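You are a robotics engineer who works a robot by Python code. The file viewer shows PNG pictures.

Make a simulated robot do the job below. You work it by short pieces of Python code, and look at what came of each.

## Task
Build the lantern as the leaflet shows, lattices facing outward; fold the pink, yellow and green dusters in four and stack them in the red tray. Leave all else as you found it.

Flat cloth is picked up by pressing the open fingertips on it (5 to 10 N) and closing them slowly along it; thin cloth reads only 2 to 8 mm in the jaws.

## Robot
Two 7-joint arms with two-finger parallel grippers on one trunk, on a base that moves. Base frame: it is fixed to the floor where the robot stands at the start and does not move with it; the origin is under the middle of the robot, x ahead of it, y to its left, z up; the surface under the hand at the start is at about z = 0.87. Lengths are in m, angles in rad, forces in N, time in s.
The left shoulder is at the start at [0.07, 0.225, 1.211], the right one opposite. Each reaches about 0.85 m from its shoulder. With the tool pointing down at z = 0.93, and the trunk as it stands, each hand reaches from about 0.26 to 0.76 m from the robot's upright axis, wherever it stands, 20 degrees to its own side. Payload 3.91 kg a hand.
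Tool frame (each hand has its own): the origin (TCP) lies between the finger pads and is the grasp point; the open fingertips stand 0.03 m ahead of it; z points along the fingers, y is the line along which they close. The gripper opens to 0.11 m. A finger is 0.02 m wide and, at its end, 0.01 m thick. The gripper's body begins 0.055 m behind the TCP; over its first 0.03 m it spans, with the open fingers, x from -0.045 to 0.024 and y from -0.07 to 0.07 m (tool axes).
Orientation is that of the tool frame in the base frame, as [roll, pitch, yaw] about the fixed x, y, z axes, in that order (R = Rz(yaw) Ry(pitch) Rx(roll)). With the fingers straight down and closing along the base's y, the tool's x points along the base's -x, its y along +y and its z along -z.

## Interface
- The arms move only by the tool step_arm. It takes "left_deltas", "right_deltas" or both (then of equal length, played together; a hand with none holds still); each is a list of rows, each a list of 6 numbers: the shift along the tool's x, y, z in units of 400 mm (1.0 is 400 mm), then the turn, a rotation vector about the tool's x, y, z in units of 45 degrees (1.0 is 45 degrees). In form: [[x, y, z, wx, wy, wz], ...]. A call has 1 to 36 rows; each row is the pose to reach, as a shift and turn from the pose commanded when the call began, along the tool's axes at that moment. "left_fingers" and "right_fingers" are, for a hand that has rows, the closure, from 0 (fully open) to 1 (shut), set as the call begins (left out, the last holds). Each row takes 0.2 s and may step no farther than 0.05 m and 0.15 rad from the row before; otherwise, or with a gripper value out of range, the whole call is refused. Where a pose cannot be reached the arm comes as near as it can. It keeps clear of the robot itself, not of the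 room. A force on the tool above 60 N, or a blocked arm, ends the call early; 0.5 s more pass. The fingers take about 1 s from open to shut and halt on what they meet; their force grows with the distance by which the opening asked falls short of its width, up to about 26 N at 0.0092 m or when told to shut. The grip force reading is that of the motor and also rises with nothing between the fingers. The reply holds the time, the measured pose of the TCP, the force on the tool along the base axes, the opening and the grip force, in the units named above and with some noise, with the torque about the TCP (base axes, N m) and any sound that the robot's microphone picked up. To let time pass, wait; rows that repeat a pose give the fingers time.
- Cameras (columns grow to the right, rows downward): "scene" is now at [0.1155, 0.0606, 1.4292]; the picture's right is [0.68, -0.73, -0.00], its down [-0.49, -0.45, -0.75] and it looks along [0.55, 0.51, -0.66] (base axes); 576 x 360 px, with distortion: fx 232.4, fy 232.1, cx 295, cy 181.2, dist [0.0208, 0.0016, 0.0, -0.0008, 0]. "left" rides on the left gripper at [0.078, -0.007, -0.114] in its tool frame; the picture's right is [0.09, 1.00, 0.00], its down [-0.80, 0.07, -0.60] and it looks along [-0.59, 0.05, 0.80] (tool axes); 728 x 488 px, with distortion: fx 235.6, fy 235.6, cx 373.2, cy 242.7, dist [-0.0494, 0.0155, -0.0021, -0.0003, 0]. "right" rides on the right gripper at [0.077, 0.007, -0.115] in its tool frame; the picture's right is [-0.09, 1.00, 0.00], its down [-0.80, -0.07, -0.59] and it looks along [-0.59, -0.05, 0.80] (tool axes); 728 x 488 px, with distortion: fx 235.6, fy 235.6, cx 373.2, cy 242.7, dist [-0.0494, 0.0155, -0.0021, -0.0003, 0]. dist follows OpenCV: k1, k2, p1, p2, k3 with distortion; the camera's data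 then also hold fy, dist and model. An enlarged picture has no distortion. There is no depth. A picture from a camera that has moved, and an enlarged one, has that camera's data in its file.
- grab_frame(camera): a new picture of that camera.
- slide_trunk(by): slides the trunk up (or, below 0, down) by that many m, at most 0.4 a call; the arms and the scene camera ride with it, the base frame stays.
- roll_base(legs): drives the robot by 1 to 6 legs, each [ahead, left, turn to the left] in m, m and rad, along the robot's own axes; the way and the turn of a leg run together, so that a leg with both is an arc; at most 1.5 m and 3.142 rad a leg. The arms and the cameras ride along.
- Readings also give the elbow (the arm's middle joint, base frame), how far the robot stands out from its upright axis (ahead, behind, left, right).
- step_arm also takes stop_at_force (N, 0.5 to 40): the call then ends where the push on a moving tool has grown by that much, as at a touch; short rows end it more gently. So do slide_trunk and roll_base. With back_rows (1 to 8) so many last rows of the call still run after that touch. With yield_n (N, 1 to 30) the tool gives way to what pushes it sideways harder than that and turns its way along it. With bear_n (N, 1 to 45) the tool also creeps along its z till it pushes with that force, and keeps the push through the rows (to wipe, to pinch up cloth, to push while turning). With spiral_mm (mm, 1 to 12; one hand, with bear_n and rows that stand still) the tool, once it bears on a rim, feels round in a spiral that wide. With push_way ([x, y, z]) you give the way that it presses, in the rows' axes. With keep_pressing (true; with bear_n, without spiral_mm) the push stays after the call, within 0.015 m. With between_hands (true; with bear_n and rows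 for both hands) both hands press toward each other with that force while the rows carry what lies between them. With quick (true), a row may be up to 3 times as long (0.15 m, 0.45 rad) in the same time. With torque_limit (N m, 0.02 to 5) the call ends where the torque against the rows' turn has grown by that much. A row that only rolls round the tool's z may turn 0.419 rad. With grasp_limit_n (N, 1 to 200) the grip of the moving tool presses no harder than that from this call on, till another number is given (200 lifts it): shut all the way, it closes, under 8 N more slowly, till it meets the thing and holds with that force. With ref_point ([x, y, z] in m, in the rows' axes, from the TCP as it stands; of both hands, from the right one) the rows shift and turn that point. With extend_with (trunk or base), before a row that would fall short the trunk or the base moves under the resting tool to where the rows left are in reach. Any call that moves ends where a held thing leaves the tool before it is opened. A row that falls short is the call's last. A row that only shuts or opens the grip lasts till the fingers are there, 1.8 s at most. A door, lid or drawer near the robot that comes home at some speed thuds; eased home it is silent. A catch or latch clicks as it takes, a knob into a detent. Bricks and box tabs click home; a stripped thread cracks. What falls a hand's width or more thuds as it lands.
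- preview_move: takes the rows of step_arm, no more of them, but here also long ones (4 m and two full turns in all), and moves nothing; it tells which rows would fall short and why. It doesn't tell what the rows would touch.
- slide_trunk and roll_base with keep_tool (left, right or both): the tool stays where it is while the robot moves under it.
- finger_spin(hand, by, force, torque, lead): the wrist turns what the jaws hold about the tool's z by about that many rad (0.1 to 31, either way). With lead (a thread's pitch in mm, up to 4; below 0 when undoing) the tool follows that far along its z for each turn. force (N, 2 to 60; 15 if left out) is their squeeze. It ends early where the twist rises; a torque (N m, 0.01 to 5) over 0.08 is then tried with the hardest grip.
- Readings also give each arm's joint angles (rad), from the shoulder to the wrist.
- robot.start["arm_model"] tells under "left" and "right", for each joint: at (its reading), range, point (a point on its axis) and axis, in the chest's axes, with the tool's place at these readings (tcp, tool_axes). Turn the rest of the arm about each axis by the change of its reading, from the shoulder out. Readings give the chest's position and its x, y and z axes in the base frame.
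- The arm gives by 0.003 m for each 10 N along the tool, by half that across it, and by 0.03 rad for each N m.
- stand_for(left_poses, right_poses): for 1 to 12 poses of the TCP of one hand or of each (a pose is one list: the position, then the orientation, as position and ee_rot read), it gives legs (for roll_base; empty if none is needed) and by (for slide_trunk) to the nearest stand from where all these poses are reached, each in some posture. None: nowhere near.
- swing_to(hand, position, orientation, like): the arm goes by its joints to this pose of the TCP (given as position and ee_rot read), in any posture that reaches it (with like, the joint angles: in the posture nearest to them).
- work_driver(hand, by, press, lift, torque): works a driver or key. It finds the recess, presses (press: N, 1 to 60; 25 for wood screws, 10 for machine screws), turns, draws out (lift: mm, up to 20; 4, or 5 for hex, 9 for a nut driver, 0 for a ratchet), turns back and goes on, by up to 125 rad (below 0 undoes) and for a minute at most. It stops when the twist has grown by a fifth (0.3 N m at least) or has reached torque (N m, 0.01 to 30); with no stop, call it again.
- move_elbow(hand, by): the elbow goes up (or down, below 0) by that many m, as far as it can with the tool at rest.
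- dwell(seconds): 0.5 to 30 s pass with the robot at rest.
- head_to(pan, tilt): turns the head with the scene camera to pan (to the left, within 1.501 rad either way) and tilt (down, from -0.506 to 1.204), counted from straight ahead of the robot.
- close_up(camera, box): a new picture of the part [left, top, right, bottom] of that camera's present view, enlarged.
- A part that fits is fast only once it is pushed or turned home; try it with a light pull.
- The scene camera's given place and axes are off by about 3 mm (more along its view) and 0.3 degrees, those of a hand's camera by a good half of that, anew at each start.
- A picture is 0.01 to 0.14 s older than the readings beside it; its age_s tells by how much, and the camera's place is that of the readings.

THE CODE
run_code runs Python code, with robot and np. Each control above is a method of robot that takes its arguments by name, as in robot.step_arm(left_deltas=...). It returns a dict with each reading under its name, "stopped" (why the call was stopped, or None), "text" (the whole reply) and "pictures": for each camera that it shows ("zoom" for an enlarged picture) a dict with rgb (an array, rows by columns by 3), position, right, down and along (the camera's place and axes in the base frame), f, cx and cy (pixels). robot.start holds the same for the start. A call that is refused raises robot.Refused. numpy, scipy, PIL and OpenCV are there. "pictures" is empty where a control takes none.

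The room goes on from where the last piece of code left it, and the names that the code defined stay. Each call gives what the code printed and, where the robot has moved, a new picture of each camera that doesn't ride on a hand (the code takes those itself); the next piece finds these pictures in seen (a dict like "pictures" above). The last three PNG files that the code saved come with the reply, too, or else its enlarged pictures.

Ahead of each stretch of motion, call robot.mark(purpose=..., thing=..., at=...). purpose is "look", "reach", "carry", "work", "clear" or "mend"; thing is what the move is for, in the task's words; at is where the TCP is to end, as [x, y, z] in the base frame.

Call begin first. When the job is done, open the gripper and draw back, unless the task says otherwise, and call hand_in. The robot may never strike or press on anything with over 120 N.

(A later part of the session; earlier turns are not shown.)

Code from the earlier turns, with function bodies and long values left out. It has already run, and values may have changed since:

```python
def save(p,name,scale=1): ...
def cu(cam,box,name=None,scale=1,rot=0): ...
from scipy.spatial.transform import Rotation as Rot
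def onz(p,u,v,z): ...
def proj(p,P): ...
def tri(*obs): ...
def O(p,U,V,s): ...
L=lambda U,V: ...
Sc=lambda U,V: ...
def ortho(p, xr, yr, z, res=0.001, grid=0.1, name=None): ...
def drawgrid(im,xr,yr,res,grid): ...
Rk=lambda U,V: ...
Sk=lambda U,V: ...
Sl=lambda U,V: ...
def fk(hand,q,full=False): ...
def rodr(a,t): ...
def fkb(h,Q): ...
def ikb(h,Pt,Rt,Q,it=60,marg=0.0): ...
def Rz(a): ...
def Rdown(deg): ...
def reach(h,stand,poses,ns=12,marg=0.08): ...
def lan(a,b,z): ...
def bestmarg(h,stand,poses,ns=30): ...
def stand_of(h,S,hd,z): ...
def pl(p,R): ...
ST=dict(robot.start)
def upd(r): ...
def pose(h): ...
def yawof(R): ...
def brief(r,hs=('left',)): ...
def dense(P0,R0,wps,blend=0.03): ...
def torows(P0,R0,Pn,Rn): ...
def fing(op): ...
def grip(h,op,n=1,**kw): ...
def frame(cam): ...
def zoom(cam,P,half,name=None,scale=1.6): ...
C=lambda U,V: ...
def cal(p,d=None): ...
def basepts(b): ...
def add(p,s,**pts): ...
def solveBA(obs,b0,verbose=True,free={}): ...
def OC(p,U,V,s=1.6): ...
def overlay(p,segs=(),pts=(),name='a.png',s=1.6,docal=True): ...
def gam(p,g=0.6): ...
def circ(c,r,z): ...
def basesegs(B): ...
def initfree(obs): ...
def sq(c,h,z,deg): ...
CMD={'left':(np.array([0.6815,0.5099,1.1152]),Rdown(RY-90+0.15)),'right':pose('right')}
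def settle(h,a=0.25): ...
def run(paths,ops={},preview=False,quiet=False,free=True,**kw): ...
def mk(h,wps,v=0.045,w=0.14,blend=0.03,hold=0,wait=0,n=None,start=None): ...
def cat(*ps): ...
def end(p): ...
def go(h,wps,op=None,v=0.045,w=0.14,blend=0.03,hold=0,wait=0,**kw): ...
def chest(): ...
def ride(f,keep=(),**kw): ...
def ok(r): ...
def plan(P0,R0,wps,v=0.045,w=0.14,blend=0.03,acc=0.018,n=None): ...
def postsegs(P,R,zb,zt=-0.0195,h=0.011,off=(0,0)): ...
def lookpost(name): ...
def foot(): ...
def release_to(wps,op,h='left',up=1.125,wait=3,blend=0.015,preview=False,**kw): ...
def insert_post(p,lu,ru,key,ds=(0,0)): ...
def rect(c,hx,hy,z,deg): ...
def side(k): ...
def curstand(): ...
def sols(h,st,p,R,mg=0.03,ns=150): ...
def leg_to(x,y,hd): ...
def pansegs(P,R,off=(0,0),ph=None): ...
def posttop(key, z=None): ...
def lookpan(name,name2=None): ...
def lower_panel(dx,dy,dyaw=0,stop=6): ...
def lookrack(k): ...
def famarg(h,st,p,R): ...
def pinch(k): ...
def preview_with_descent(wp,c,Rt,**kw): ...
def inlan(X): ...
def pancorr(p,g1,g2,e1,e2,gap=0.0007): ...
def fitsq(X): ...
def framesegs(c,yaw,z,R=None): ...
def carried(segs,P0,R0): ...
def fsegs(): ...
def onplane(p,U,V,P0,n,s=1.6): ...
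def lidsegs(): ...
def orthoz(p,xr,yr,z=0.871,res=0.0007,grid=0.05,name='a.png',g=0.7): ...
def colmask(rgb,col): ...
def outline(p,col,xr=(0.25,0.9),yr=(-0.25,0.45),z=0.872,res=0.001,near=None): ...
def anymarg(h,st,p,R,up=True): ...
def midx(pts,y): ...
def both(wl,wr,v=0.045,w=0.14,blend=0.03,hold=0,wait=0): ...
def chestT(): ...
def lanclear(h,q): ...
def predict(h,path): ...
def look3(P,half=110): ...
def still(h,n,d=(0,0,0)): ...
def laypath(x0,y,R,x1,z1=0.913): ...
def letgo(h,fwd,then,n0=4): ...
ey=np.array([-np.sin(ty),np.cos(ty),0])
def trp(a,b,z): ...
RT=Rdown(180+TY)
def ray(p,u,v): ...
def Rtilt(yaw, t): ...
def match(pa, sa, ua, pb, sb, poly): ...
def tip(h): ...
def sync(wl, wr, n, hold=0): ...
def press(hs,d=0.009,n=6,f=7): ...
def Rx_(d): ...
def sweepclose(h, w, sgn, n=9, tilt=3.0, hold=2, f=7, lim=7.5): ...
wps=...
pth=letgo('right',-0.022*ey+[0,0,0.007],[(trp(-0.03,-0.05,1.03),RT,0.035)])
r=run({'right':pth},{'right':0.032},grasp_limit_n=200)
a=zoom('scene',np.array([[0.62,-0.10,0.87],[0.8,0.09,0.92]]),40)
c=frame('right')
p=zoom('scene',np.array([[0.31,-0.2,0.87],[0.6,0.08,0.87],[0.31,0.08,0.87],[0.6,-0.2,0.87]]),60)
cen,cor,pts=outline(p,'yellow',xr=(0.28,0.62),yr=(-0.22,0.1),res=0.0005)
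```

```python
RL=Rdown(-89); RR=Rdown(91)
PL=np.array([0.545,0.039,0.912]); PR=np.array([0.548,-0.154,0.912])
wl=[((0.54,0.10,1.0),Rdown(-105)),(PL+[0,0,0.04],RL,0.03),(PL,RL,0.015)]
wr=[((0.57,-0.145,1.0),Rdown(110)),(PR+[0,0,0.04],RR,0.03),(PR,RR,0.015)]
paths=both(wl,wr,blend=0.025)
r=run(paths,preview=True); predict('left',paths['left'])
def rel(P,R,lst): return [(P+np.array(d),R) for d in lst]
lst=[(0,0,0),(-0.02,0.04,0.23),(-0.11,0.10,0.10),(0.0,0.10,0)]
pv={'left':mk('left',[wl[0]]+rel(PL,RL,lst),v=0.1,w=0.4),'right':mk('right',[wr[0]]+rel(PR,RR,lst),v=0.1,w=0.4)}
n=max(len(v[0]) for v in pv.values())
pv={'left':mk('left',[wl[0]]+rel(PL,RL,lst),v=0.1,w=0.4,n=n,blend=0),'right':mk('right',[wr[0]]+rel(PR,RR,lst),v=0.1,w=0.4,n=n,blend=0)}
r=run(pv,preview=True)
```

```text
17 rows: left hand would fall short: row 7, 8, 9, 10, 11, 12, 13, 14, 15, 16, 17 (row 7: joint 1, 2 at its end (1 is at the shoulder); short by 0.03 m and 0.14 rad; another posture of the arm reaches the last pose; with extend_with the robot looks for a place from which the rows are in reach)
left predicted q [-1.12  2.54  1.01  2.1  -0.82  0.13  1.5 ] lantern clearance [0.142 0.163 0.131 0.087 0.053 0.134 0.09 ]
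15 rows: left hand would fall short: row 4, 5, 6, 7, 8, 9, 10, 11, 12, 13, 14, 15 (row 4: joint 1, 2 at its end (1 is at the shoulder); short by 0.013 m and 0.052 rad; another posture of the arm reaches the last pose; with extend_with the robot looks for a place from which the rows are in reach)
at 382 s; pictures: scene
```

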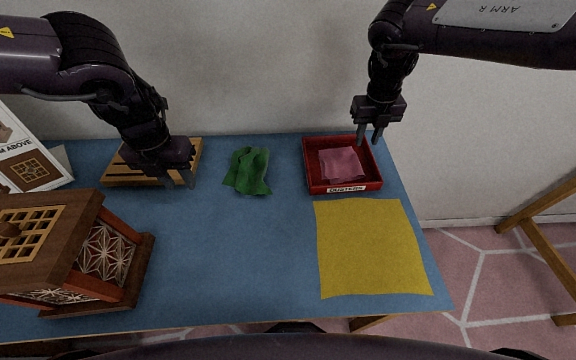

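```python
print(curstand(), ST['stands out'])
```

```text
(0.0915, 0.1181, -0.003, 1.2368) [0.69, 0.26, 0.51, 0.41]
at 382 s; pictures: none, as the robot has not moved
```

```python
def trackm(h,st,poses,mgs=(0.25,0.18,0.12,0.08,0.04)):
    # best joint margin with which the present posture family follows all poses
    x,y,hd,z=st; C_=Rz(hd); c_=np.array([x,y,z]); q0=np.array(ST[h+'_joint angles'])
    Pt=np.array([C_.T@(np.array(p)-c_) for p,R in poses]); Rt=np.array([C_.T@R for p,R in poses])
    Q=np.tile(q0,(len(Pt),1))
    # seed the last joint by yaw
    yw=np.array([np.arctan2(R[1,0],R[0,0]) for R in Rt]); P0,R0,_,_=fkb(h,q0[None]); y0=np.arctan2(R0[0][1,0],R0[0][0,0])
    Q[:,6]+=((yw-y0+np.pi)%(2*np.pi)-np.pi)*(1 if h=='left' else -1)
    out=np.full(len(Pt),-1.)
    for mg in mgs[::-1]:
        Q2,e,_=ikb(h,Pt,Rt,Q,it=40,marg=mg); k=e<8e-4; out[k]=mg; Q[k]=Q2[k]
    return out
Ly=[(PL,RL),(PL+[-0.01,0.03,0.23],RL),(PL+[-0.11,0.08,0.10],RL),(PL+[0,0.08,0],RL)]
Ry=[(PR,RR),(PR+[-0.01,0.03,0.23],RR),(PR+[-0.11,0.08,0.10],RR),(PR+[0,0.08,0],RR),((0.49,0.025,0.9),Rdown(180)),(trp(0,0.175,1.055),RT),(trp(0,0.17,1.01),RT),(trp(0,-0.05,0.93),RT)]
for st in [(0.0915,0.118,0,1.237),(0.0915,0.118,-0.2,1.237),(0.0915,0.118,-0.35,1.237),(0.09,0.03,0,1.237),(0.09,0.03,-0.15,1.237),(0.09,0.03,-0.3,1.237),(0.0915,0.118,0,1.30),(0.0915,0.118,0,1.36),(0.0915,0.118,-0.2,1.32),(0.09,0.03,0,1.30),(0.0915,0.118,0,1.18)]:
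    print(st,trackm('left',st,Ly),trackm('right',st,Ry))
```

```text
(0.0915, 0.118, 0, 1.237) [-1. -1. -1. -1.] [0.25 0.12 0.18 0.25 0.25 0.08 0.08 0.25]
(0.0915, 0.118, -0.2, 1.237) [-1. -1. -1. -1.] [ 0.25  0.25  0.25  0.25  0.25 -1.   -1.    0.18]
(0.0915, 0.118, -0.35, 1.237) [-1.   -1.    0.08 -1.  ] [ 0.25  0.25  0.25  0.25  0.25 -1.   -1.   -1.  ]
(0.09, 0.03, 0, 1.237) [-1. -1. -1. -1.] [ 0.25  0.25  0.25  0.25  0.25 -1.   -1.    0.25]
(0.09, 0.03, -0.15, 1.237) [-1.   -1.    0.12 -1.  ] [ 0.25  0.25  0.25  0.25  0.25 -1.   -1.    0.08]
(0.09, 0.03, -0.3, 1.237) [-1.    0.08 -1.    0.12] [ 0.25  0.25  0.25  0.25  0.18 -1.   -1.   -1.  ]
(0.0915, 0.118, 0, 1.3) [-1. -1. -1. -1.] [0.25 0.18 0.18 0.25 0.25 0.08 0.08 0.25]
(0.0915, 0.118, 0, 1.36) [-1. -1. -1. -1.] [0.25 0.25 0.25 0.25 0.25 0.04 0.04 0.25]
(0.0915, 0.118, -0.2, 1.32) [-1. -1. -1. -1.] [ 0.25  0.25  0.25  0.25  0.25 -1.   -1.   -1.  ]
(0.09, 0.03, 0, 1.3) [-1. -1. -1. -1.] [ 0.25  0.25  0.25  0.25  0.25 -1.   -1.    0.25]
(0.0915, 0.118, 0, 1.18) [-1. -1. -1. -1.] [ 0.25  0.12  0.12  0.25  0.25 -1.    0.08  0.25]
at 382 s; pictures: none, as the robot has not moved
```

```python
def trackq(h,st,poses,q0,mgs=(0.25,0.18,0.12,0.08,0.04)):
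    keep=ST[h+'_joint angles']; ST[h+'_joint angles']=list(q0)
    try: return trackm(h,st,poses,mgs)
    finally: ST[h+'_joint angles']=keep
qL=np.array([2.0,0.2,-2.2,1.6,-1.1,0.3,1.5])
Pq,Rq,_,_=fkb('left',qL[None]); print(Pq,np.degrees(np.arctan2(Rq[0][1,0],Rq[0][0,0])),Rq[0][:,2])
Gy=[((0.655,0.315,0.9),Rdown(-100)),((0.45,0.33,1.15),Rdown(-90)),((0.43,0.32,0.91),Rdown(-90))]
st=curstand()
for st in [curstand(),(0.09,0.07,0,1.237)]:
    print(st,trackq('left',st,Ly+Gy,qL),trackm('right',st,Ry))
for p,R in [Ly[0],Ly[1],Ly[2],((0.53,0.25,1.2),RL)]:
    print(famarg('left',curstand(),p,R))
```

```text
[[ 0.5087  0.072  -0.2712]] 98.75055383533099 [ 0.0904  0.0956 -0.9913]
(0.0915, 0.1181, -0.003, 1.2368) [0.25 0.25 0.25 0.25 0.25 0.12 0.18] [0.25 0.12 0.18 0.25 0.25 0.04 0.08 0.25]
(0.09, 0.07, 0, 1.237) [0.25 0.25 0.25 0.25 0.25 0.08 0.25] [ 0.25  0.18  0.18  0.25  0.25 -1.   -1.    0.25]
(0.3, array([ 1.7515, -0.1014, -2.0235,  1.3631, -1.1407,  0.2735,  1.5031]))
(0.3, array([ 2.3661,  0.0098, -2.0087,  1.5432, -1.1661,  0.8095,  1.5431]))
(0.3, array([ 2.0686,  0.2395, -1.8996,  2.0675, -1.159 ,  0.332 ,  1.8373]))
(0.25, array([ 2.6702,  0.4217, -2.2658,  1.8253, -1.2154,  0.9046,  1.2309]))
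at 382 s; pictures: none, as the robot has not moved
```

```python
c_,Cm=chestT()
def ikq(h,p,R,q0,mg=0.05):
    q,e,_=ikb(h,(Cm.T@(np.array(p)-c_))[None],(Cm.T@R)[None],np.array([q0],float),it=80,marg=mg); return q[0],e[0]
def swingsim(h,qa,qb,verbose=True):
    m=np.full(7,9.); T=[]
    for t in np.linspace(0,1,21):
        q=qa*(1-t)+qb*t; m=np.minimum(m,lanclear(h,q)); P,R,PP,_=fkb(h,q[None]); T.append(np.r_[c_+Cm@P[0],c_+Cm@PP[0][3],(Cm@R[0])[:,2]])
    T=np.array(T); print('clear',m.round(3))
    if verbose: print(T[::2].round(2))
    return T
qa=np.array(ST['left_joint angles'])
for tgt in [(0.545,0.12,1.08),(0.54,0.2,1.2)]:
    qb,e=ikq('left',tgt,RL,[2.2,0.1,-2.1,1.6,-1.15,0.6,1.45]); print(qb.round(2),e)
    T=swingsim('left',qa,qb)
```

```text
[ 2.23  0.16 -2.03  1.69 -1.16  0.61  1.52] 3.5722021633230114e-16
clear [ 0.017  0.022  0.036  0.009 -0.03   0.035  0.024]
[[ 0.53  0.37  1.04  0.31  0.54  1.4  -0.   -0.01 -1.  ]
 [ 0.53  0.45  1.07  0.24  0.59  1.39  0.1  -0.11 -0.99]
 [ 0.53  0.49  1.07  0.19  0.62  1.34  0.18 -0.27 -0.94]
 [ 0.53  0.47  1.05  0.18  0.64  1.28  0.24 -0.47 -0.85]
 [ 0.55  0.42  1.04  0.2   0.64  1.22  0.22 -0.65 -0.73]
 [ 0.56  0.33  1.04  0.25  0.62  1.18  0.12 -0.78 -0.61]
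 [ 0.56  0.23  1.06  0.31  0.59  1.17 -0.04 -0.82 -0.57]
 [ 0.54  0.15  1.08  0.38  0.55  1.2  -0.19 -0.76 -0.63]
 [ 0.52  0.1   1.08  0.42  0.5   1.26 -0.27 -0.58 -0.77]
 [ 0.52  0.09  1.07  0.43  0.44  1.34 -0.2  -0.32 -0.93]
 [ 0.55  0.12  1.08  0.4   0.37  1.41  0.   -0.   -1.  ]]
[ 2.52  0.34 -2.07  1.71 -1.35  0.85  1.26] 3.9392562961191793e-16
clear [ 0.052  0.062  0.074  0.03  -0.007  0.055  0.017]
[[ 0.53  0.37  1.04  0.31  0.54  1.4  -0.   -0.01 -1.  ]
 [ 0.53  0.45  1.08  0.24  0.59  1.39  0.09 -0.1  -0.99]
 [ 0.52  0.49  1.09  0.19  0.62  1.35  0.18 -0.26 -0.95]
 [ 0.52  0.48  1.08  0.17  0.64  1.29  0.23 -0.46 -0.86]
 [ 0.53  0.43  1.08  0.19  0.64  1.24  0.21 -0.65 -0.73]
 [ 0.55  0.36  1.09  0.24  0.63  1.2   0.1  -0.78 -0.62]
 [ 0.55  0.28  1.12  0.3   0.61  1.2  -0.05 -0.81 -0.59]
 [ 0.54  0.21  1.14  0.35  0.57  1.24 -0.19 -0.73 -0.66]
 [ 0.52  0.17  1.16  0.39  0.53  1.31 -0.25 -0.54 -0.8 ]
 [ 0.52  0.17  1.17  0.38  0.48  1.39 -0.17 -0.29 -0.94]
 [ 0.54  0.2   1.2   0.34  0.42  1.47  0.   -0.   -1.  ]]
at 382 s; pictures: none, as the robot has not moved
```

```python
c0_=np.array(ST['chest position'])
for dz in (0.0,0.06):
    ST['chest position']=list(c0_+[0,0,dz]); c_,Cm=chestT()
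    st=(0.0915,0.118,-0.003,c_[2]); print('dz',dz,trackq('left',st,Ly+Gy,qL),trackm('right',st,Ry))
    for s0,yw in [((0.56,0.28,1.22),-120),((0.58,0.25,1.26),-120)]:
        q1,e1=ikq('left',s0,Rdown(yw),qa); 
        for tgt in [(0.55,0.14,1.2)]:
            qb,e=ikq('left',tgt,RL,[2.2,0.1,-2.1,1.6,-1.15,0.6,1.45]); print(s0,q1.round(2),e1.round(4),qb.round(2),e.round(4))
            T=swingsim('left',q1,qb,False); print('   tool y max',T[:,1].max().round(2),'z min',T[:,2].min().round(2),'y min',T[:,1].min().round(2),'elbow zmin',T[:,5].min().round(2))
ST['chest position']=list(c0_); c_,Cm=chestT()
```

```text
dz 0.0 [0.25 0.25 0.25 0.25 0.25 0.12 0.18] [0.25 0.12 0.18 0.25 0.25 0.04 0.08 0.25]
(0.56, 0.28, 1.22) [-0.57  2.52  1.02  1.8  -1.42  0.76  0.52] 0.033 [ 2.47  0.16 -2.03  1.56 -1.32  0.89  1.32] 0.0
clear [0.052 0.062 0.141 0.115 0.107 0.078 0.088]
   tool y max 0.51 z min 1.18 y min 0.12 elbow zmin 1.2
(0.58, 0.25, 1.26) [-0.57  2.52  1.09  1.75 -1.42  0.77  0.54] 0.065 [ 2.47  0.16 -2.03  1.56 -1.32  0.89  1.32] 0.0
clear [0.052 0.062 0.151 0.127 0.119 0.088 0.106]
   tool y max 0.52 z min 1.19 y min 0.11 elbow zmin 1.2
dz 0.06 [0.25 0.25 0.25 0.25 0.25 0.18 0.25] [0.25 0.18 0.18 0.25 0.25 0.08 0.08 0.25]
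(0.56, 0.28, 1.22) [-0.73  2.52  1.07  1.82 -1.42  0.64  0.56] 0.0142 [ 2.36  0.21 -2.03  1.66 -1.24  0.74  1.42] 0.0
clear [0.098 0.108 0.164 0.128 0.124 0.093 0.094]
   tool y max 0.52 z min 1.19 y min 0.11 elbow zmin 1.25
(0.58, 0.25, 1.26) [-0.72  2.52  1.14  1.78 -1.42  0.66  0.57] 0.0453 [ 2.36  0.21 -2.03  1.66 -1.24  0.74  1.42] 0.0
clear [0.099 0.109 0.176 0.143 0.138 0.106 0.116]
   tool y max 0.52 z min 1.2 y min 0.11 elbow zmin 1.25
at 382 s; pictures: none, as the robot has not moved
```

```python
for dz in (0.08,0.10,0.12):
    ST['chest position']=list(c0_+[0,0,dz]); c_,Cm=chestT()
    st=(0.0915,0.118,-0.003,c_[2]); print('dz',dz,trackq('left',st,Ly+Gy,qL),trackm('right',st,Ry))
    for tgt in [(0.55,0.12,1.12+dz),(0.6,0.12,1.1+dz)]:
        qb,e=ikq('left',tgt,RL,[2.2,0.1,-2.1,1.6,-1.15,0.6,1.45]); print(qb.round(2),e.round(4))
        T=swingsim('left',qa,qb,False); print('   tool y max',T[:,1].max().round(2),'z min',T[:,2].min().round(2),'y min',T[:,1].min().round(2),'elbow zmin',T[:,5].min().round(2))
ST['chest position']=list(c0_); c_,Cm=chestT()
```

```text
dz 0.08 [0.25 0.25 0.25 0.25 0.25 0.18 0.25] [0.25 0.18 0.25 0.25 0.25 0.08 0.08 0.25]
[ 2.31  0.15 -2.02  1.64 -1.21  0.7   1.47] 0.0
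clear [0.099 0.107 0.12  0.079 0.046 0.083 0.04 ]
   tool y max 0.49 z min 1.12 y min 0.09 elbow zmin 1.25
[ 2.24  0.07 -2.12  1.44 -1.18  0.72  1.35] 0.0
clear [0.083 0.086 0.091 0.058 0.021 0.07  0.038]
   tool y max 0.5 z min 1.1 y min 0.09 elbow zmin 1.24
dz 0.1 [0.25 0.25 0.25 0.25 0.25 0.18 0.25] [0.25 0.18 0.25 0.25 0.25 0.08 0.04 0.25]
[ 2.31  0.15 -2.02  1.64 -1.21  0.7   1.47] 0.0
clear [0.118 0.126 0.139 0.097 0.065 0.097 0.051]
   tool y max 0.49 z min 1.14 y min 0.09 elbow zmin 1.27
[ 2.24  0.07 -2.12  1.44 -1.18  0.72  1.35] 0.0
clear [0.101 0.106 0.109 0.074 0.04  0.079 0.044]
   tool y max 0.5 z min 1.12 y min 0.09 elbow zmin 1.26
dz 0.12 [0.25 0.25 0.25 0.25 0.25 0.18 0.25] [0.25 0.25 0.25 0.25 0.25 0.04 0.04 0.25]
[ 2.31  0.15 -2.02  1.64 -1.21  0.7   1.47] 0.0
clear [0.137 0.145 0.158 0.115 0.085 0.112 0.065]
   tool y max 0.49 z min 1.16 y min 0.09 elbow zmin 1.29
[ 2.24  0.07 -2.12  1.44 -1.18  0.72  1.35] 0.0
clear [0.12  0.126 0.127 0.091 0.059 0.09  0.055]
   tool y max 0.5 z min 1.14 y min 0.09 elbow zmin 1.28
at 382 s; pictures: none, as the robot has not moved
```

```python
robot.mark(purpose='reach',thing='yellow duster',at=list(PL))
r=ride(robot.slide_trunk,by=0.13)
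c_,Cm=chestT(); qa=np.array(ST['left_joint angles'])
tgt=np.array([0.55,0.12,1.24]); qb,e=ikq('left',tgt,RL,[2.3,0.15,-2.02,1.64,-1.2,0.7,1.47]); print(qb,e)
T=swingsim('left',qa,qb,False)
if lanclear('left',qa).min()>0.05 and T[:,2].min()>1.15:
    r=upd(robot.swing_to(hand='left',position=[float(x) for x in tgt],orientation=[float(x) for x in Rot.from_matrix(RL).as_euler('xyz')],like=[float(x) for x in qb]))
    CMD['left']=(tgt,RL); settle('left'); brief(r,('left','right')); print(r['text'][:300])
```

```text
t 384.6 stopped: None
  left [0.5311 0.3707 1.1674] yaw 179.71 z [-0.004  -0.0086 -1.    ] F [-0.7, 0.0, 0.3] T [-0.04, -0.1, 0.12] open 0.0362 grip 0.0 q [-0.66  2.36  0.64  2.04 -1.11  0.45 -0.5 ]
  right [ 0.6781 -0.0723  1.1574] yaw -175.87 z [-0.0001  0.0016 -1.    ] F [-0.2, -1.4, 0.6] T [0.05, 0.02, -0.04] open 0.0319 grip 0.0 q [ 2.01  0.41 -2.17  1.29 -1.28  0.5  -0.82]
  robot [0.0915, 0.1181, -0.003] chest [0.0964, 0.1204, 1.3659]
[ 2.2927  0.1581 -2.0192  1.6522 -1.1935  0.682   1.4856] 2.3273300932406733e-16
clear [0.144 0.152 0.165 0.122 0.092 0.117 0.07 ]
t 391.7 stopped: None
  left [0.5502 0.1203 1.2405] yaw -89.19 z [-0.0036 -0.0021 -1.    ] F [0.0, -0.1, 0.2] T [0.22, 0.15, -0.11] open 0.0362 grip 0.1 q [ 2.32  0.15 -2.04  1.67 -1.16  0.7   1.5 ]
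  right [ 0.6776 -0.0736  1.1579] yaw -175.87 z [-0.0003  0.0036 -1.    ] F [-0.7, -0.2, -0.6] T [-0.13, 0.02, -0.14] open 0.0319 grip 0.0 q [ 2.02  0.41 -2.17  1.29 -1.28  0.5  -0.82]
clock: 391.7
left_position: [0.5502, 0.1203, 1.2405]
left_ee_rot: [-3.138, 0.002, 1.585]
left_contact_force: [0.0, -0.1, 0.2]
left_ft_torque: [0.22, 0.15, -0.11]
left_opening: 0.0362
left_grasp_force: 0.1
left_joint angles: [2.318, 0.154, -2.039, 1.669, -1.162, 0.702, 1.504]
left_elbow: [0.387, 0.37
at 392 s; pictures: scene
```

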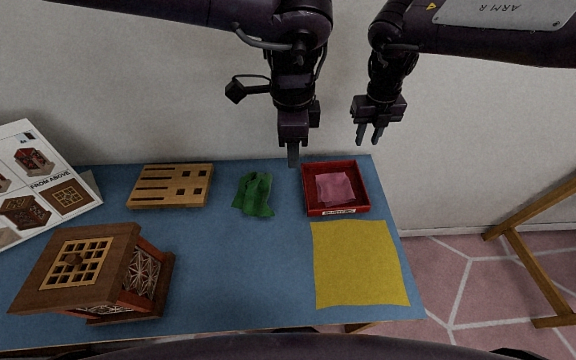

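```python
robot.mark(purpose='reach',thing='yellow duster',at=list(PL))
r=ride(robot.slide_trunk,by=-0.07)
wl=[(PL+[0,0.01,0.09],RL),(PL+[0,0,0.04],RL,0.03),(PL,RL,0.015)]
wr=[((0.57,-0.15,1.01),Rdown(110)),(PR+[0,0,0.04],RR,0.03),(PR,RR,0.015)]
paths=both(wl,wr,blend=0.025)
r=run(paths,preview=True)
if ok(r):
    r=run(paths,{'left':0.036,'right':0.036})
    press(['left','right'],f=7)
    b=cu('left',[200,60,550,295]); save(gam(b,0.7),'b.png',1.4)
    c=cu('right',[200,60,550,295]); save(gam(c,0.7),'c.png',1.4)
```

```text
t 393.1 stopped: None
  left [0.5494 0.12   1.1706] yaw -89.19 z [-0.0036 -0.0021 -1.    ] F [-1.3, 0.1, -0.8] T [0.16, -0.22, -0.01] open 0.0362 grip 0.0 q [ 2.32  0.15 -2.04  1.67 -1.16  0.7   1.51]
  right [ 0.6773 -0.0741  1.0884] yaw -175.82 z [-0.0003  0.0036 -1.    ] F [0.2, -1.7, -0.6] T [0.29, 0.11, 0.05] open 0.0319 grip 0.1 q [ 2.01  0.41 -2.17  1.29 -1.28  0.5  -0.82]
  robot [0.0915, 0.1181, -0.003] chest [0.0957, 0.1188, 1.2963]
17 rows: every row is in reach
t 397.6 stopped: None
  left [0.5458 0.039  0.9115] yaw -88.79 z [ 0.0015  0.002  -1.    ] F [-1.4, 0.6, 0.9] T [0.02, -0.09, 0.14] open 0.0362 grip 0.1 q [ 1.69 -0.17 -2.17  1.32 -1.    0.25  1.55]
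  right [ 0.5484 -0.1538  0.9123] yaw 91.19 z [-0.0016 -0.002  -1.    ] F [-0.8, -0.3, 1.4] T [0.03, -0.09, 0.09] open 0.0357 grip 0.0 q [ 1.66  0.9  -2.08  1.75 -1.12 -0.03  0.8 ]
  > left joints allow a turn about the tool's z of: [1.571, -1.745]
  > right joints allow a turn about the tool's z of: [2.269, -3.84]
t 399.0 stopped: None
  left [0.5468 0.0389 0.9013] yaw -88.79 z [ 0.0016  0.     -1.    ] F [1.4, -0.2, 8.4] T [-0.01, 0.43, 0.16] open 0.0362 grip 0.1 q [ 1.66 -0.18 -2.18  1.28 -0.98  0.25  1.54]
  right [ 0.5478 -0.1536  0.9013] yaw 91.08 z [ 0.0017 -0.004  -1.    ] F [1.1, -1.8, 7.3] T [0.02, 0.07, 0.11] open 0.0357 grip 0.4 q [ 1.62  0.88 -2.08  1.72 -1.1  -0.04  0.8 ]
  > left joints allow a turn about the tool's z of: [1.571, -1.745]
  > right joints allow a turn about the tool's z of: [2.269, -3.84]
at 399 s; pictures: scene, b.png, c.png
```

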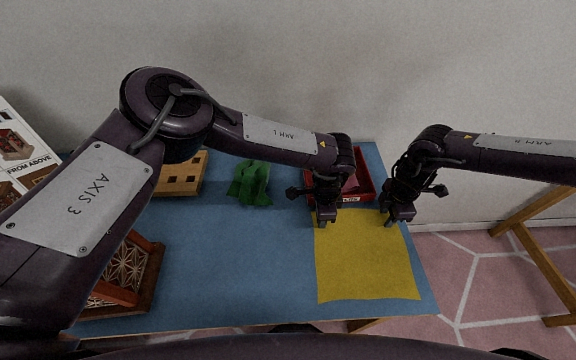

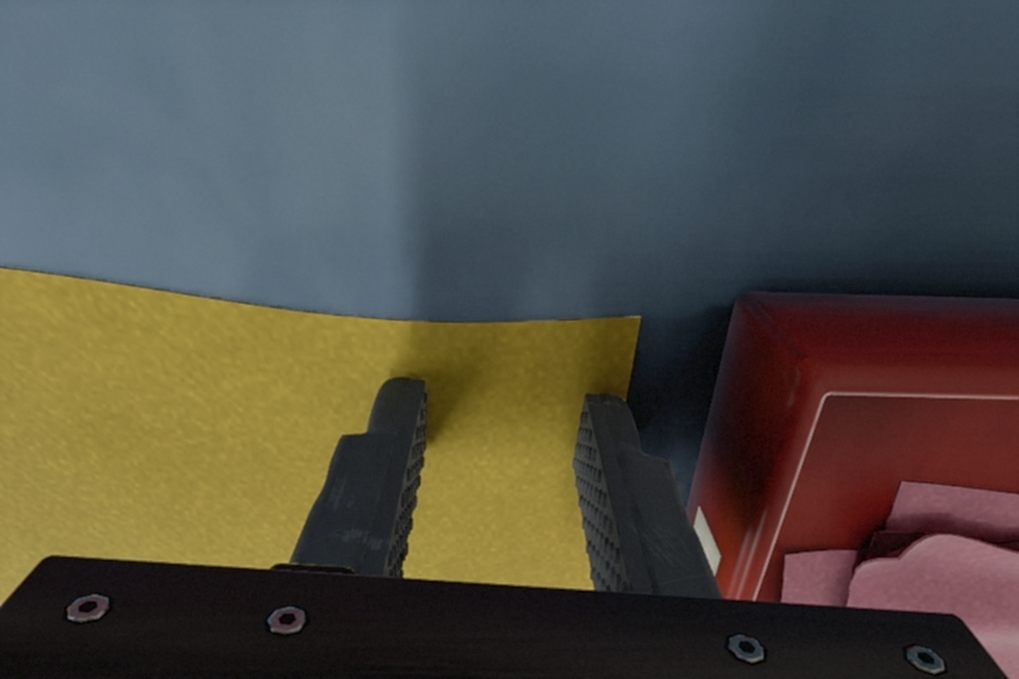

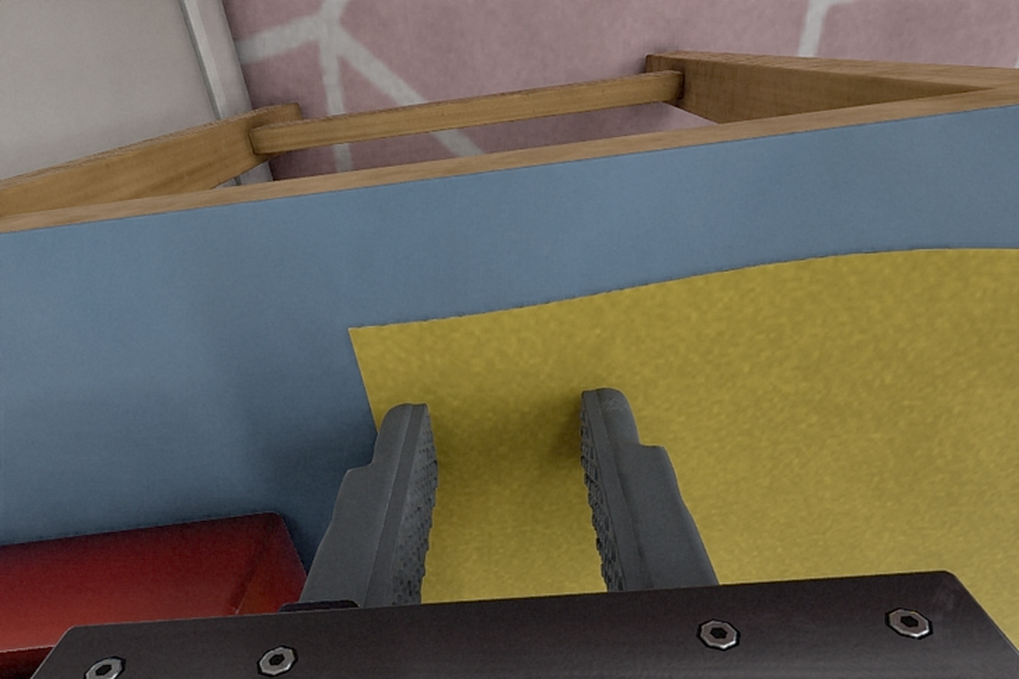

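```python
r=run({h:still(h,8) for h in ('left','right')},{'left':0.0,'right':0.0},bear_n=7,grasp_limit_n=7.5)
if max(ST['left_opening'],ST['right_opening'])<0.006:
    PL0,PR0=CMD['left'][0].copy(),CMD['right'][0].copy(); PR0[1]+=0.002
    lst=[((-0.008,0.0,0.04),0.018),((-0.02,0.02,0.14),0.03),((0.0,0.10,0.218),0.03)]
    wl=[(PL0+np.array(d),RL,v) for d,v in lst]; wr=[(PR0+np.array(d),RR,v) for d,v in lst]
    paths=both(wl,wr,blend=0.03,hold=1)
    r=run(paths,preview=True)
    if ok(r):
        robot.mark(purpose='work',thing='yellow duster',at=list(wl[-1][0]))
        r=run(paths,{'left':0.0,'right':0.0},grasp_limit_n=14)
a,b,c=look3(np.array([[0.54,-0.12,0.87],[0.54,0.18,1.12]]),70)
```

```text
t 403.5 stopped: None
  left [0.5465 0.0389 0.9013] yaw -88.79 z [ 0.0016  0.     -1.    ] F [1.3, -0.7, 7.4] T [0.16, 0.35, 0.03] open 0.0023 grip 8.8 q [ 1.66 -0.18 -2.18  1.29 -0.99  0.25  1.54]
  right [ 0.5486 -0.1534  0.9013] yaw 91.02 z [ 0.0036 -0.0019 -1.    ] F [-0.2, -0.7, 6.1] T [0.16, -0.17, 0.01] open 0.0023 grip 8.2 q [ 1.62  0.89 -2.08  1.73 -1.1  -0.04  0.8 ]
  > left joints allow a turn about the tool's z of: [1.571, -1.745]
  > right joints allow a turn about the tool's z of: [2.269, -3.84]
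12 rows: every row is in reach
t 406.3 stopped: None
  left [0.5461 0.139  1.1165] yaw -88.79 z [ 0.0004  0.002  -1.    ] F [1.0, 1.8, 0.3] T [-0.18, 0.21, -0.04] open 0.002 grip 12.7 q [ 2.12  0.25 -1.96  1.73 -1.25  0.48  1.48]
  right [ 0.5484 -0.052   1.1175] yaw 91.02 z [ 0.0036  0.0001 -1.    ] F [-0.4, 0.4, -1.0] T [-0.14, 0.02, -0.04] open 0.002 grip 12.9 q [ 2.23  0.64 -2.12  1.92 -1.28  0.44  1.18]
  > left joints allow a turn about the tool's z of: [4.887, -1.571]
  > right joints allow a turn about the tool's z of: [1.745, -4.363]
at 407 s; pictures: scene, a.png, b.png, c.png
```

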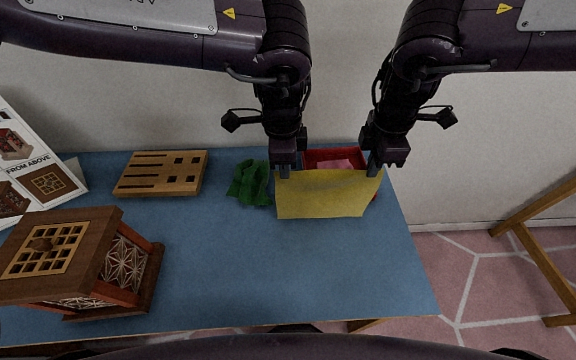

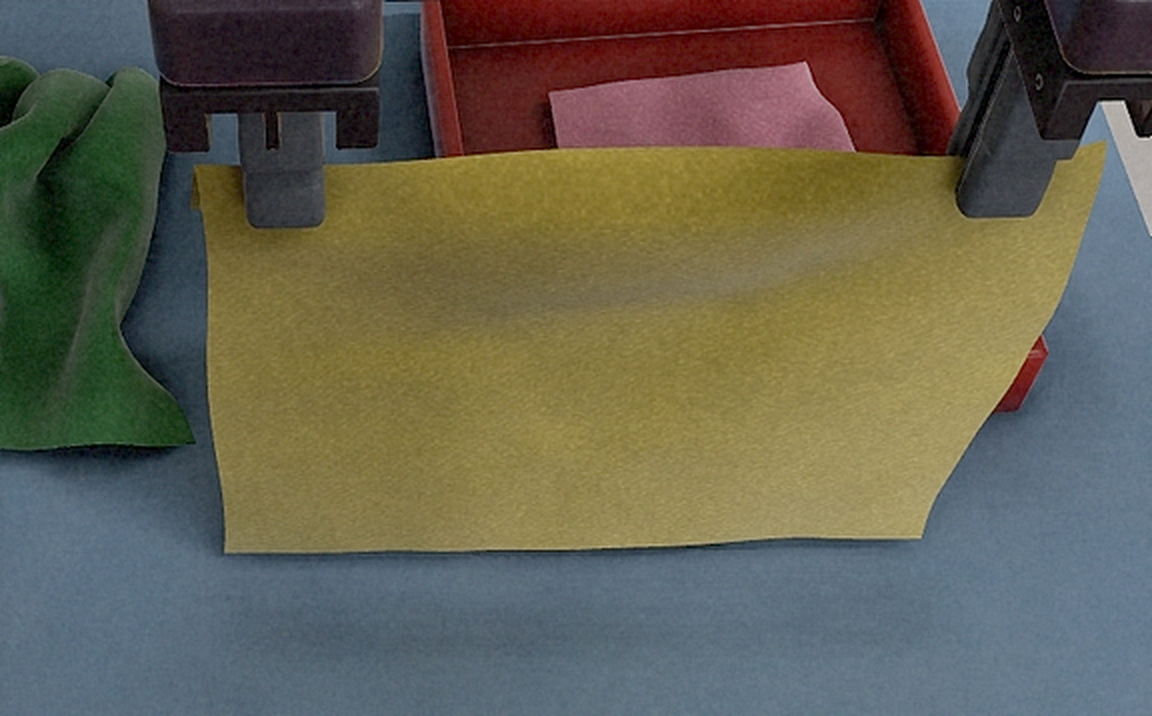

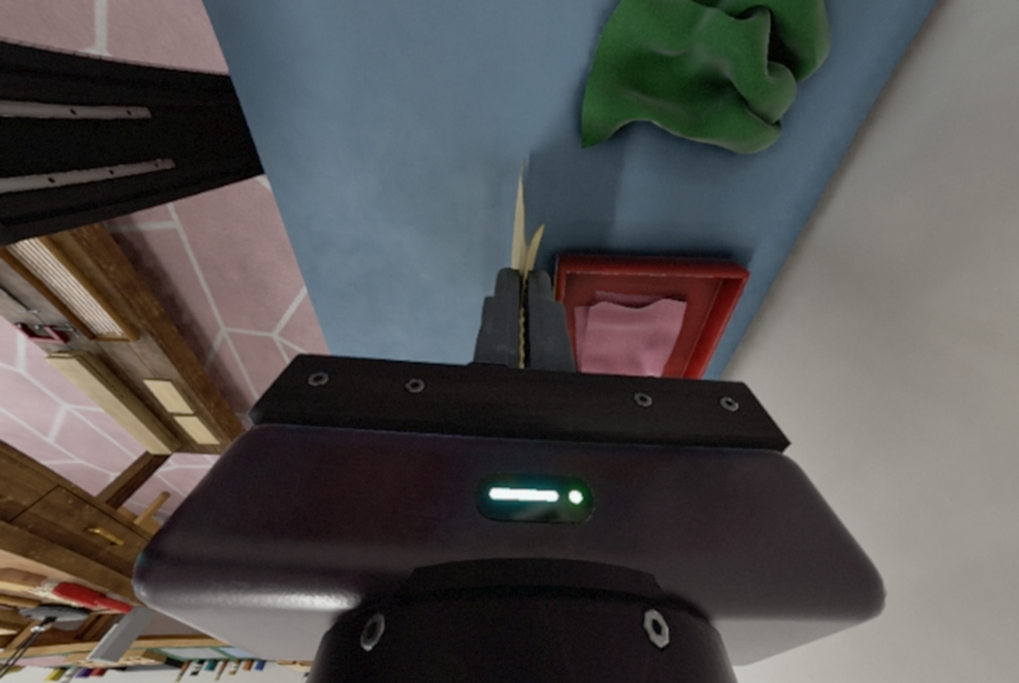

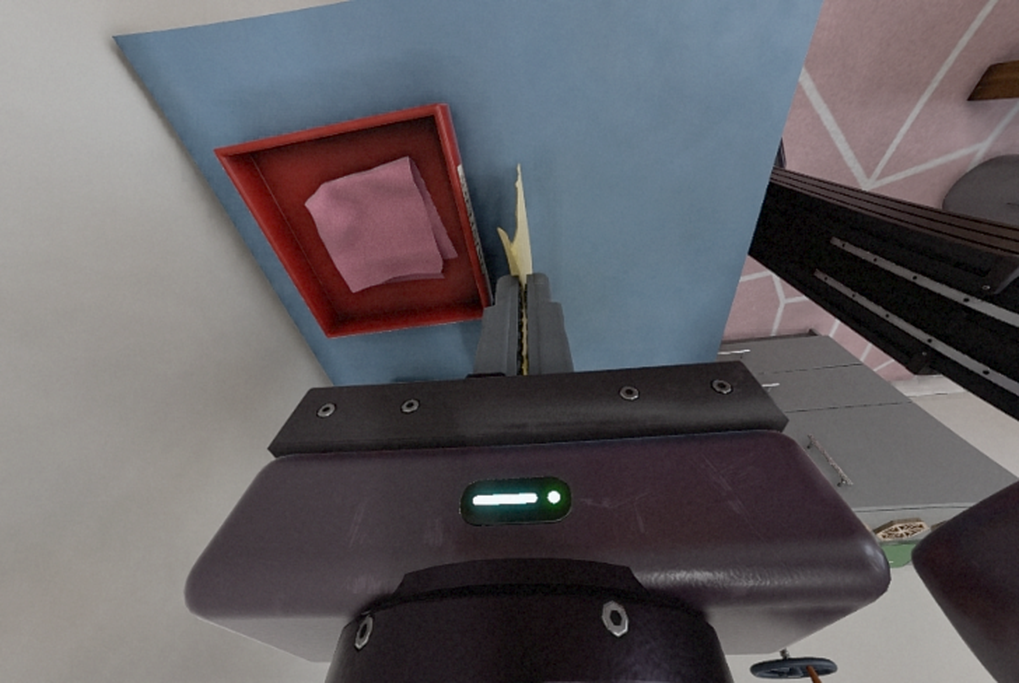

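```python
PL1,PR1=CMD['left'][0].copy(),CMD['right'][0].copy()
prof=[(0.537,1.067),(0.497,1.046),(0.447,1.011),(0.408,0.972),(0.396,0.958)]
wl=[((x,PL1[1],z+0.03),RL,0.022) for x,z in prof]; wr=[((x+0.002,PR1[1],z+0.03),RR,0.022) for x,z in prof]
paths=both(wl,wr,blend=0.02)
r=run(paths,preview=True)
if ok(r):
    robot.mark(purpose='work',thing='yellow duster',at=list(wl[-1][0]))
    r=run(paths)
    a,b,c=look3(np.array([[0.40,-0.1,0.87],[0.56,0.18,0.95]]),60)
```

```text
11 rows: every row is in reach
t 410.6 stopped: None
  left [0.3967 0.1396 0.9861] yaw -88.79 z [ 0.0004  0.     -1.    ] F [0.6, -0.9, 1.0] T [0.02, 0.07, 0.13] open 0.002 grip 12.7 q [ 1.87  0.22 -2.    2.17 -1.12  0.04  1.92]
  right [ 0.398  -0.0515  0.9856] yaw 91.02 z [-0.0056  0.0019 -1.    ] F [-0.7, -1.7, 1.7] T [0.22, -0.07, 0.19] open 0.002 grip 13.3 q [ 1.96  0.8  -2.18  2.4  -1.15 -0.05  1.48]
  > left joints allow a turn about the tool's z of: [5.061, -1.047]
  > right joints allow a turn about the tool's z of: [1.571, -4.538]
at 411 s; pictures: scene, a.png, b.png, c.png
```

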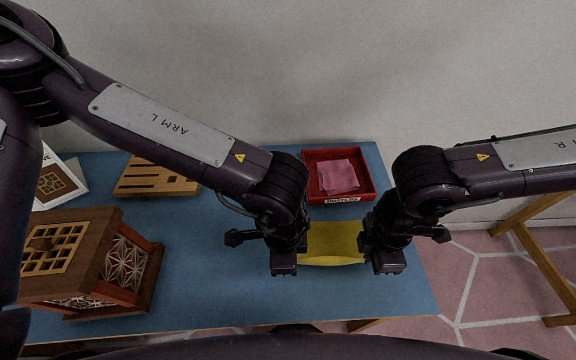

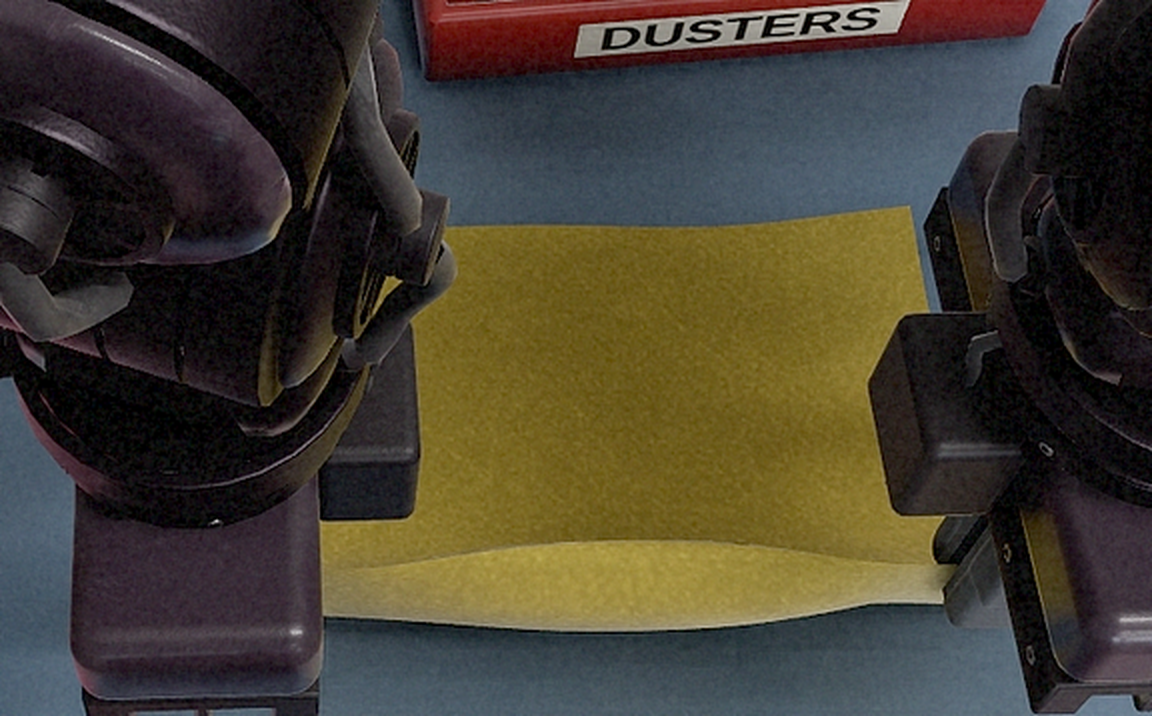

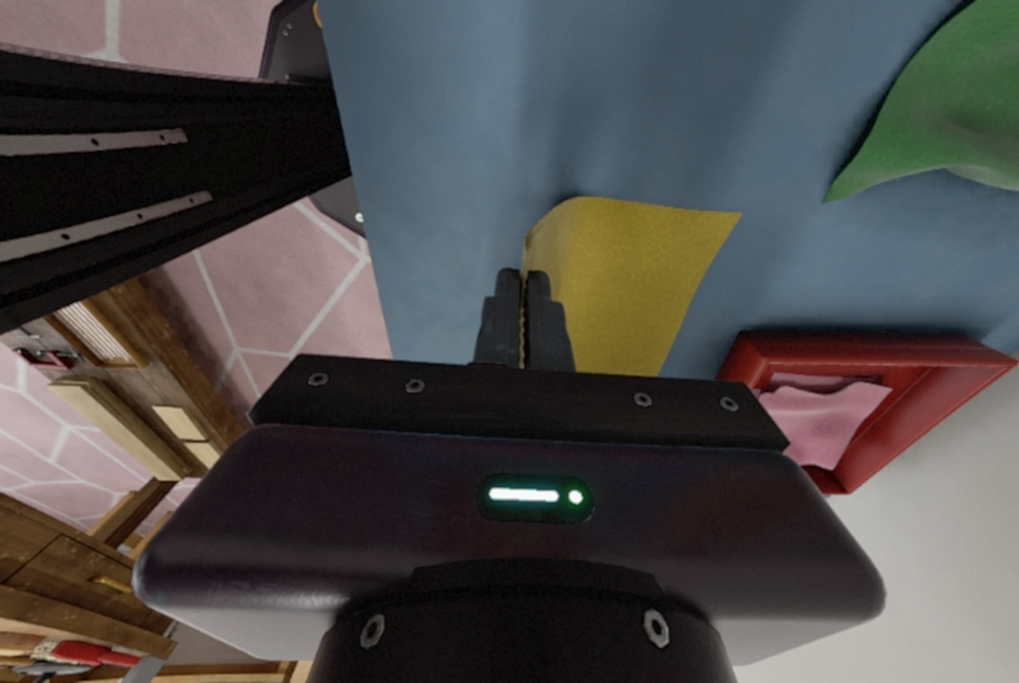

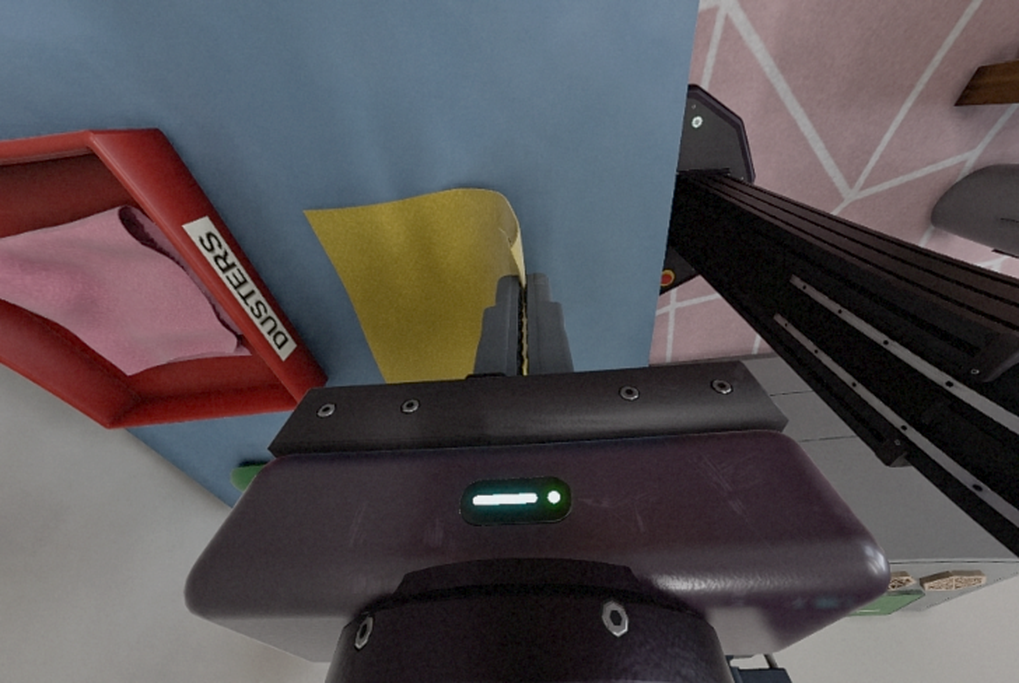

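```python
EL=onz(*OC(b,742,213,1.4),0.872); ER=onz(*OC(c,304,211,1.4),0.872); print(EL,ER,onz(*OC(a,910,207,2),0.872),onz(*OC(a,650,227,2),0.872))
ym=(EL[1]+ER[1])/2; dy=PL1[1]-PR1[1]
xl,xr_=EL[0]-0.041,ER[0]-0.041
def finish(x1,y,x0,y0):
    return [np.array([x0+(x1-x0)*s,y0+(y-y0)*min(1,2*s),z]) for s,z in [(0.3,0.982),(0.6,0.96),(0.9,0.932),(1.01,0.92),(1.0,0.9045)]]
wl=[(p_,RL,v) for p_,v in zip(finish(xl,ym+dy/2,0.396,PL1[1]),(0.02,0.02,0.018,0.012,0.008))]
wr=[(p_,RR,v) for p_,v in zip(finish(xr_,ym-dy/2,0.398,PR1[1]),(0.02,0.02,0.018,0.012,0.008))]
paths=both(wl,wr,blend=0.01); print(wl[-1][0],wr[-1][0])
r=run(paths,preview=True)
if ok(r) and abs(ym-(PL1[1]+PR1[1])/2)<0.015:
    robot.mark(purpose='work',thing='yellow duster',at=list(wl[-1][0]))
    r=run(paths)
    a,b,c=look3(np.array([[0.40,-0.1,0.87],[0.56,0.18,0.9]]),60)
```

```text
[0.5452 0.17   0.872 ] [ 0.545 -0.079  0.872] [ 0.5441 -0.0775  0.872 ] [0.5378 0.0069 0.872 ]
[0.5042 0.141  0.9045] [ 0.504  -0.05    0.9045]
10 rows: every row is in reach
t 413.9 stopped: None
  left [0.5051 0.1416 0.903 ] yaw -88.79 z [ 0.0004  0.     -1.    ] F [-0.3, 1.1, 3.1] T [-0.19, -0.02, 0.07] open 0.002 grip 12.9 q [ 1.71  0.17 -2.17  1.72 -0.98  0.05  1.55]
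  right [ 0.504  -0.0503  0.9038] yaw 91.02 z [ 0.0036  0.0021 -1.    ] F [-0.5, -1.5, 0.2] T [0.01, 0.1, 0.07] open 0.002 grip 12.6 q [ 1.7   0.66 -2.18  1.91 -1.03 -0.08  1.18]
  > left joints allow a turn about the tool's z of: [4.712, -1.571]
  > right joints allow a turn about the tool's z of: [1.92, -4.363]
at 414 s; pictures: scene, a.png, b.png, c.png
```

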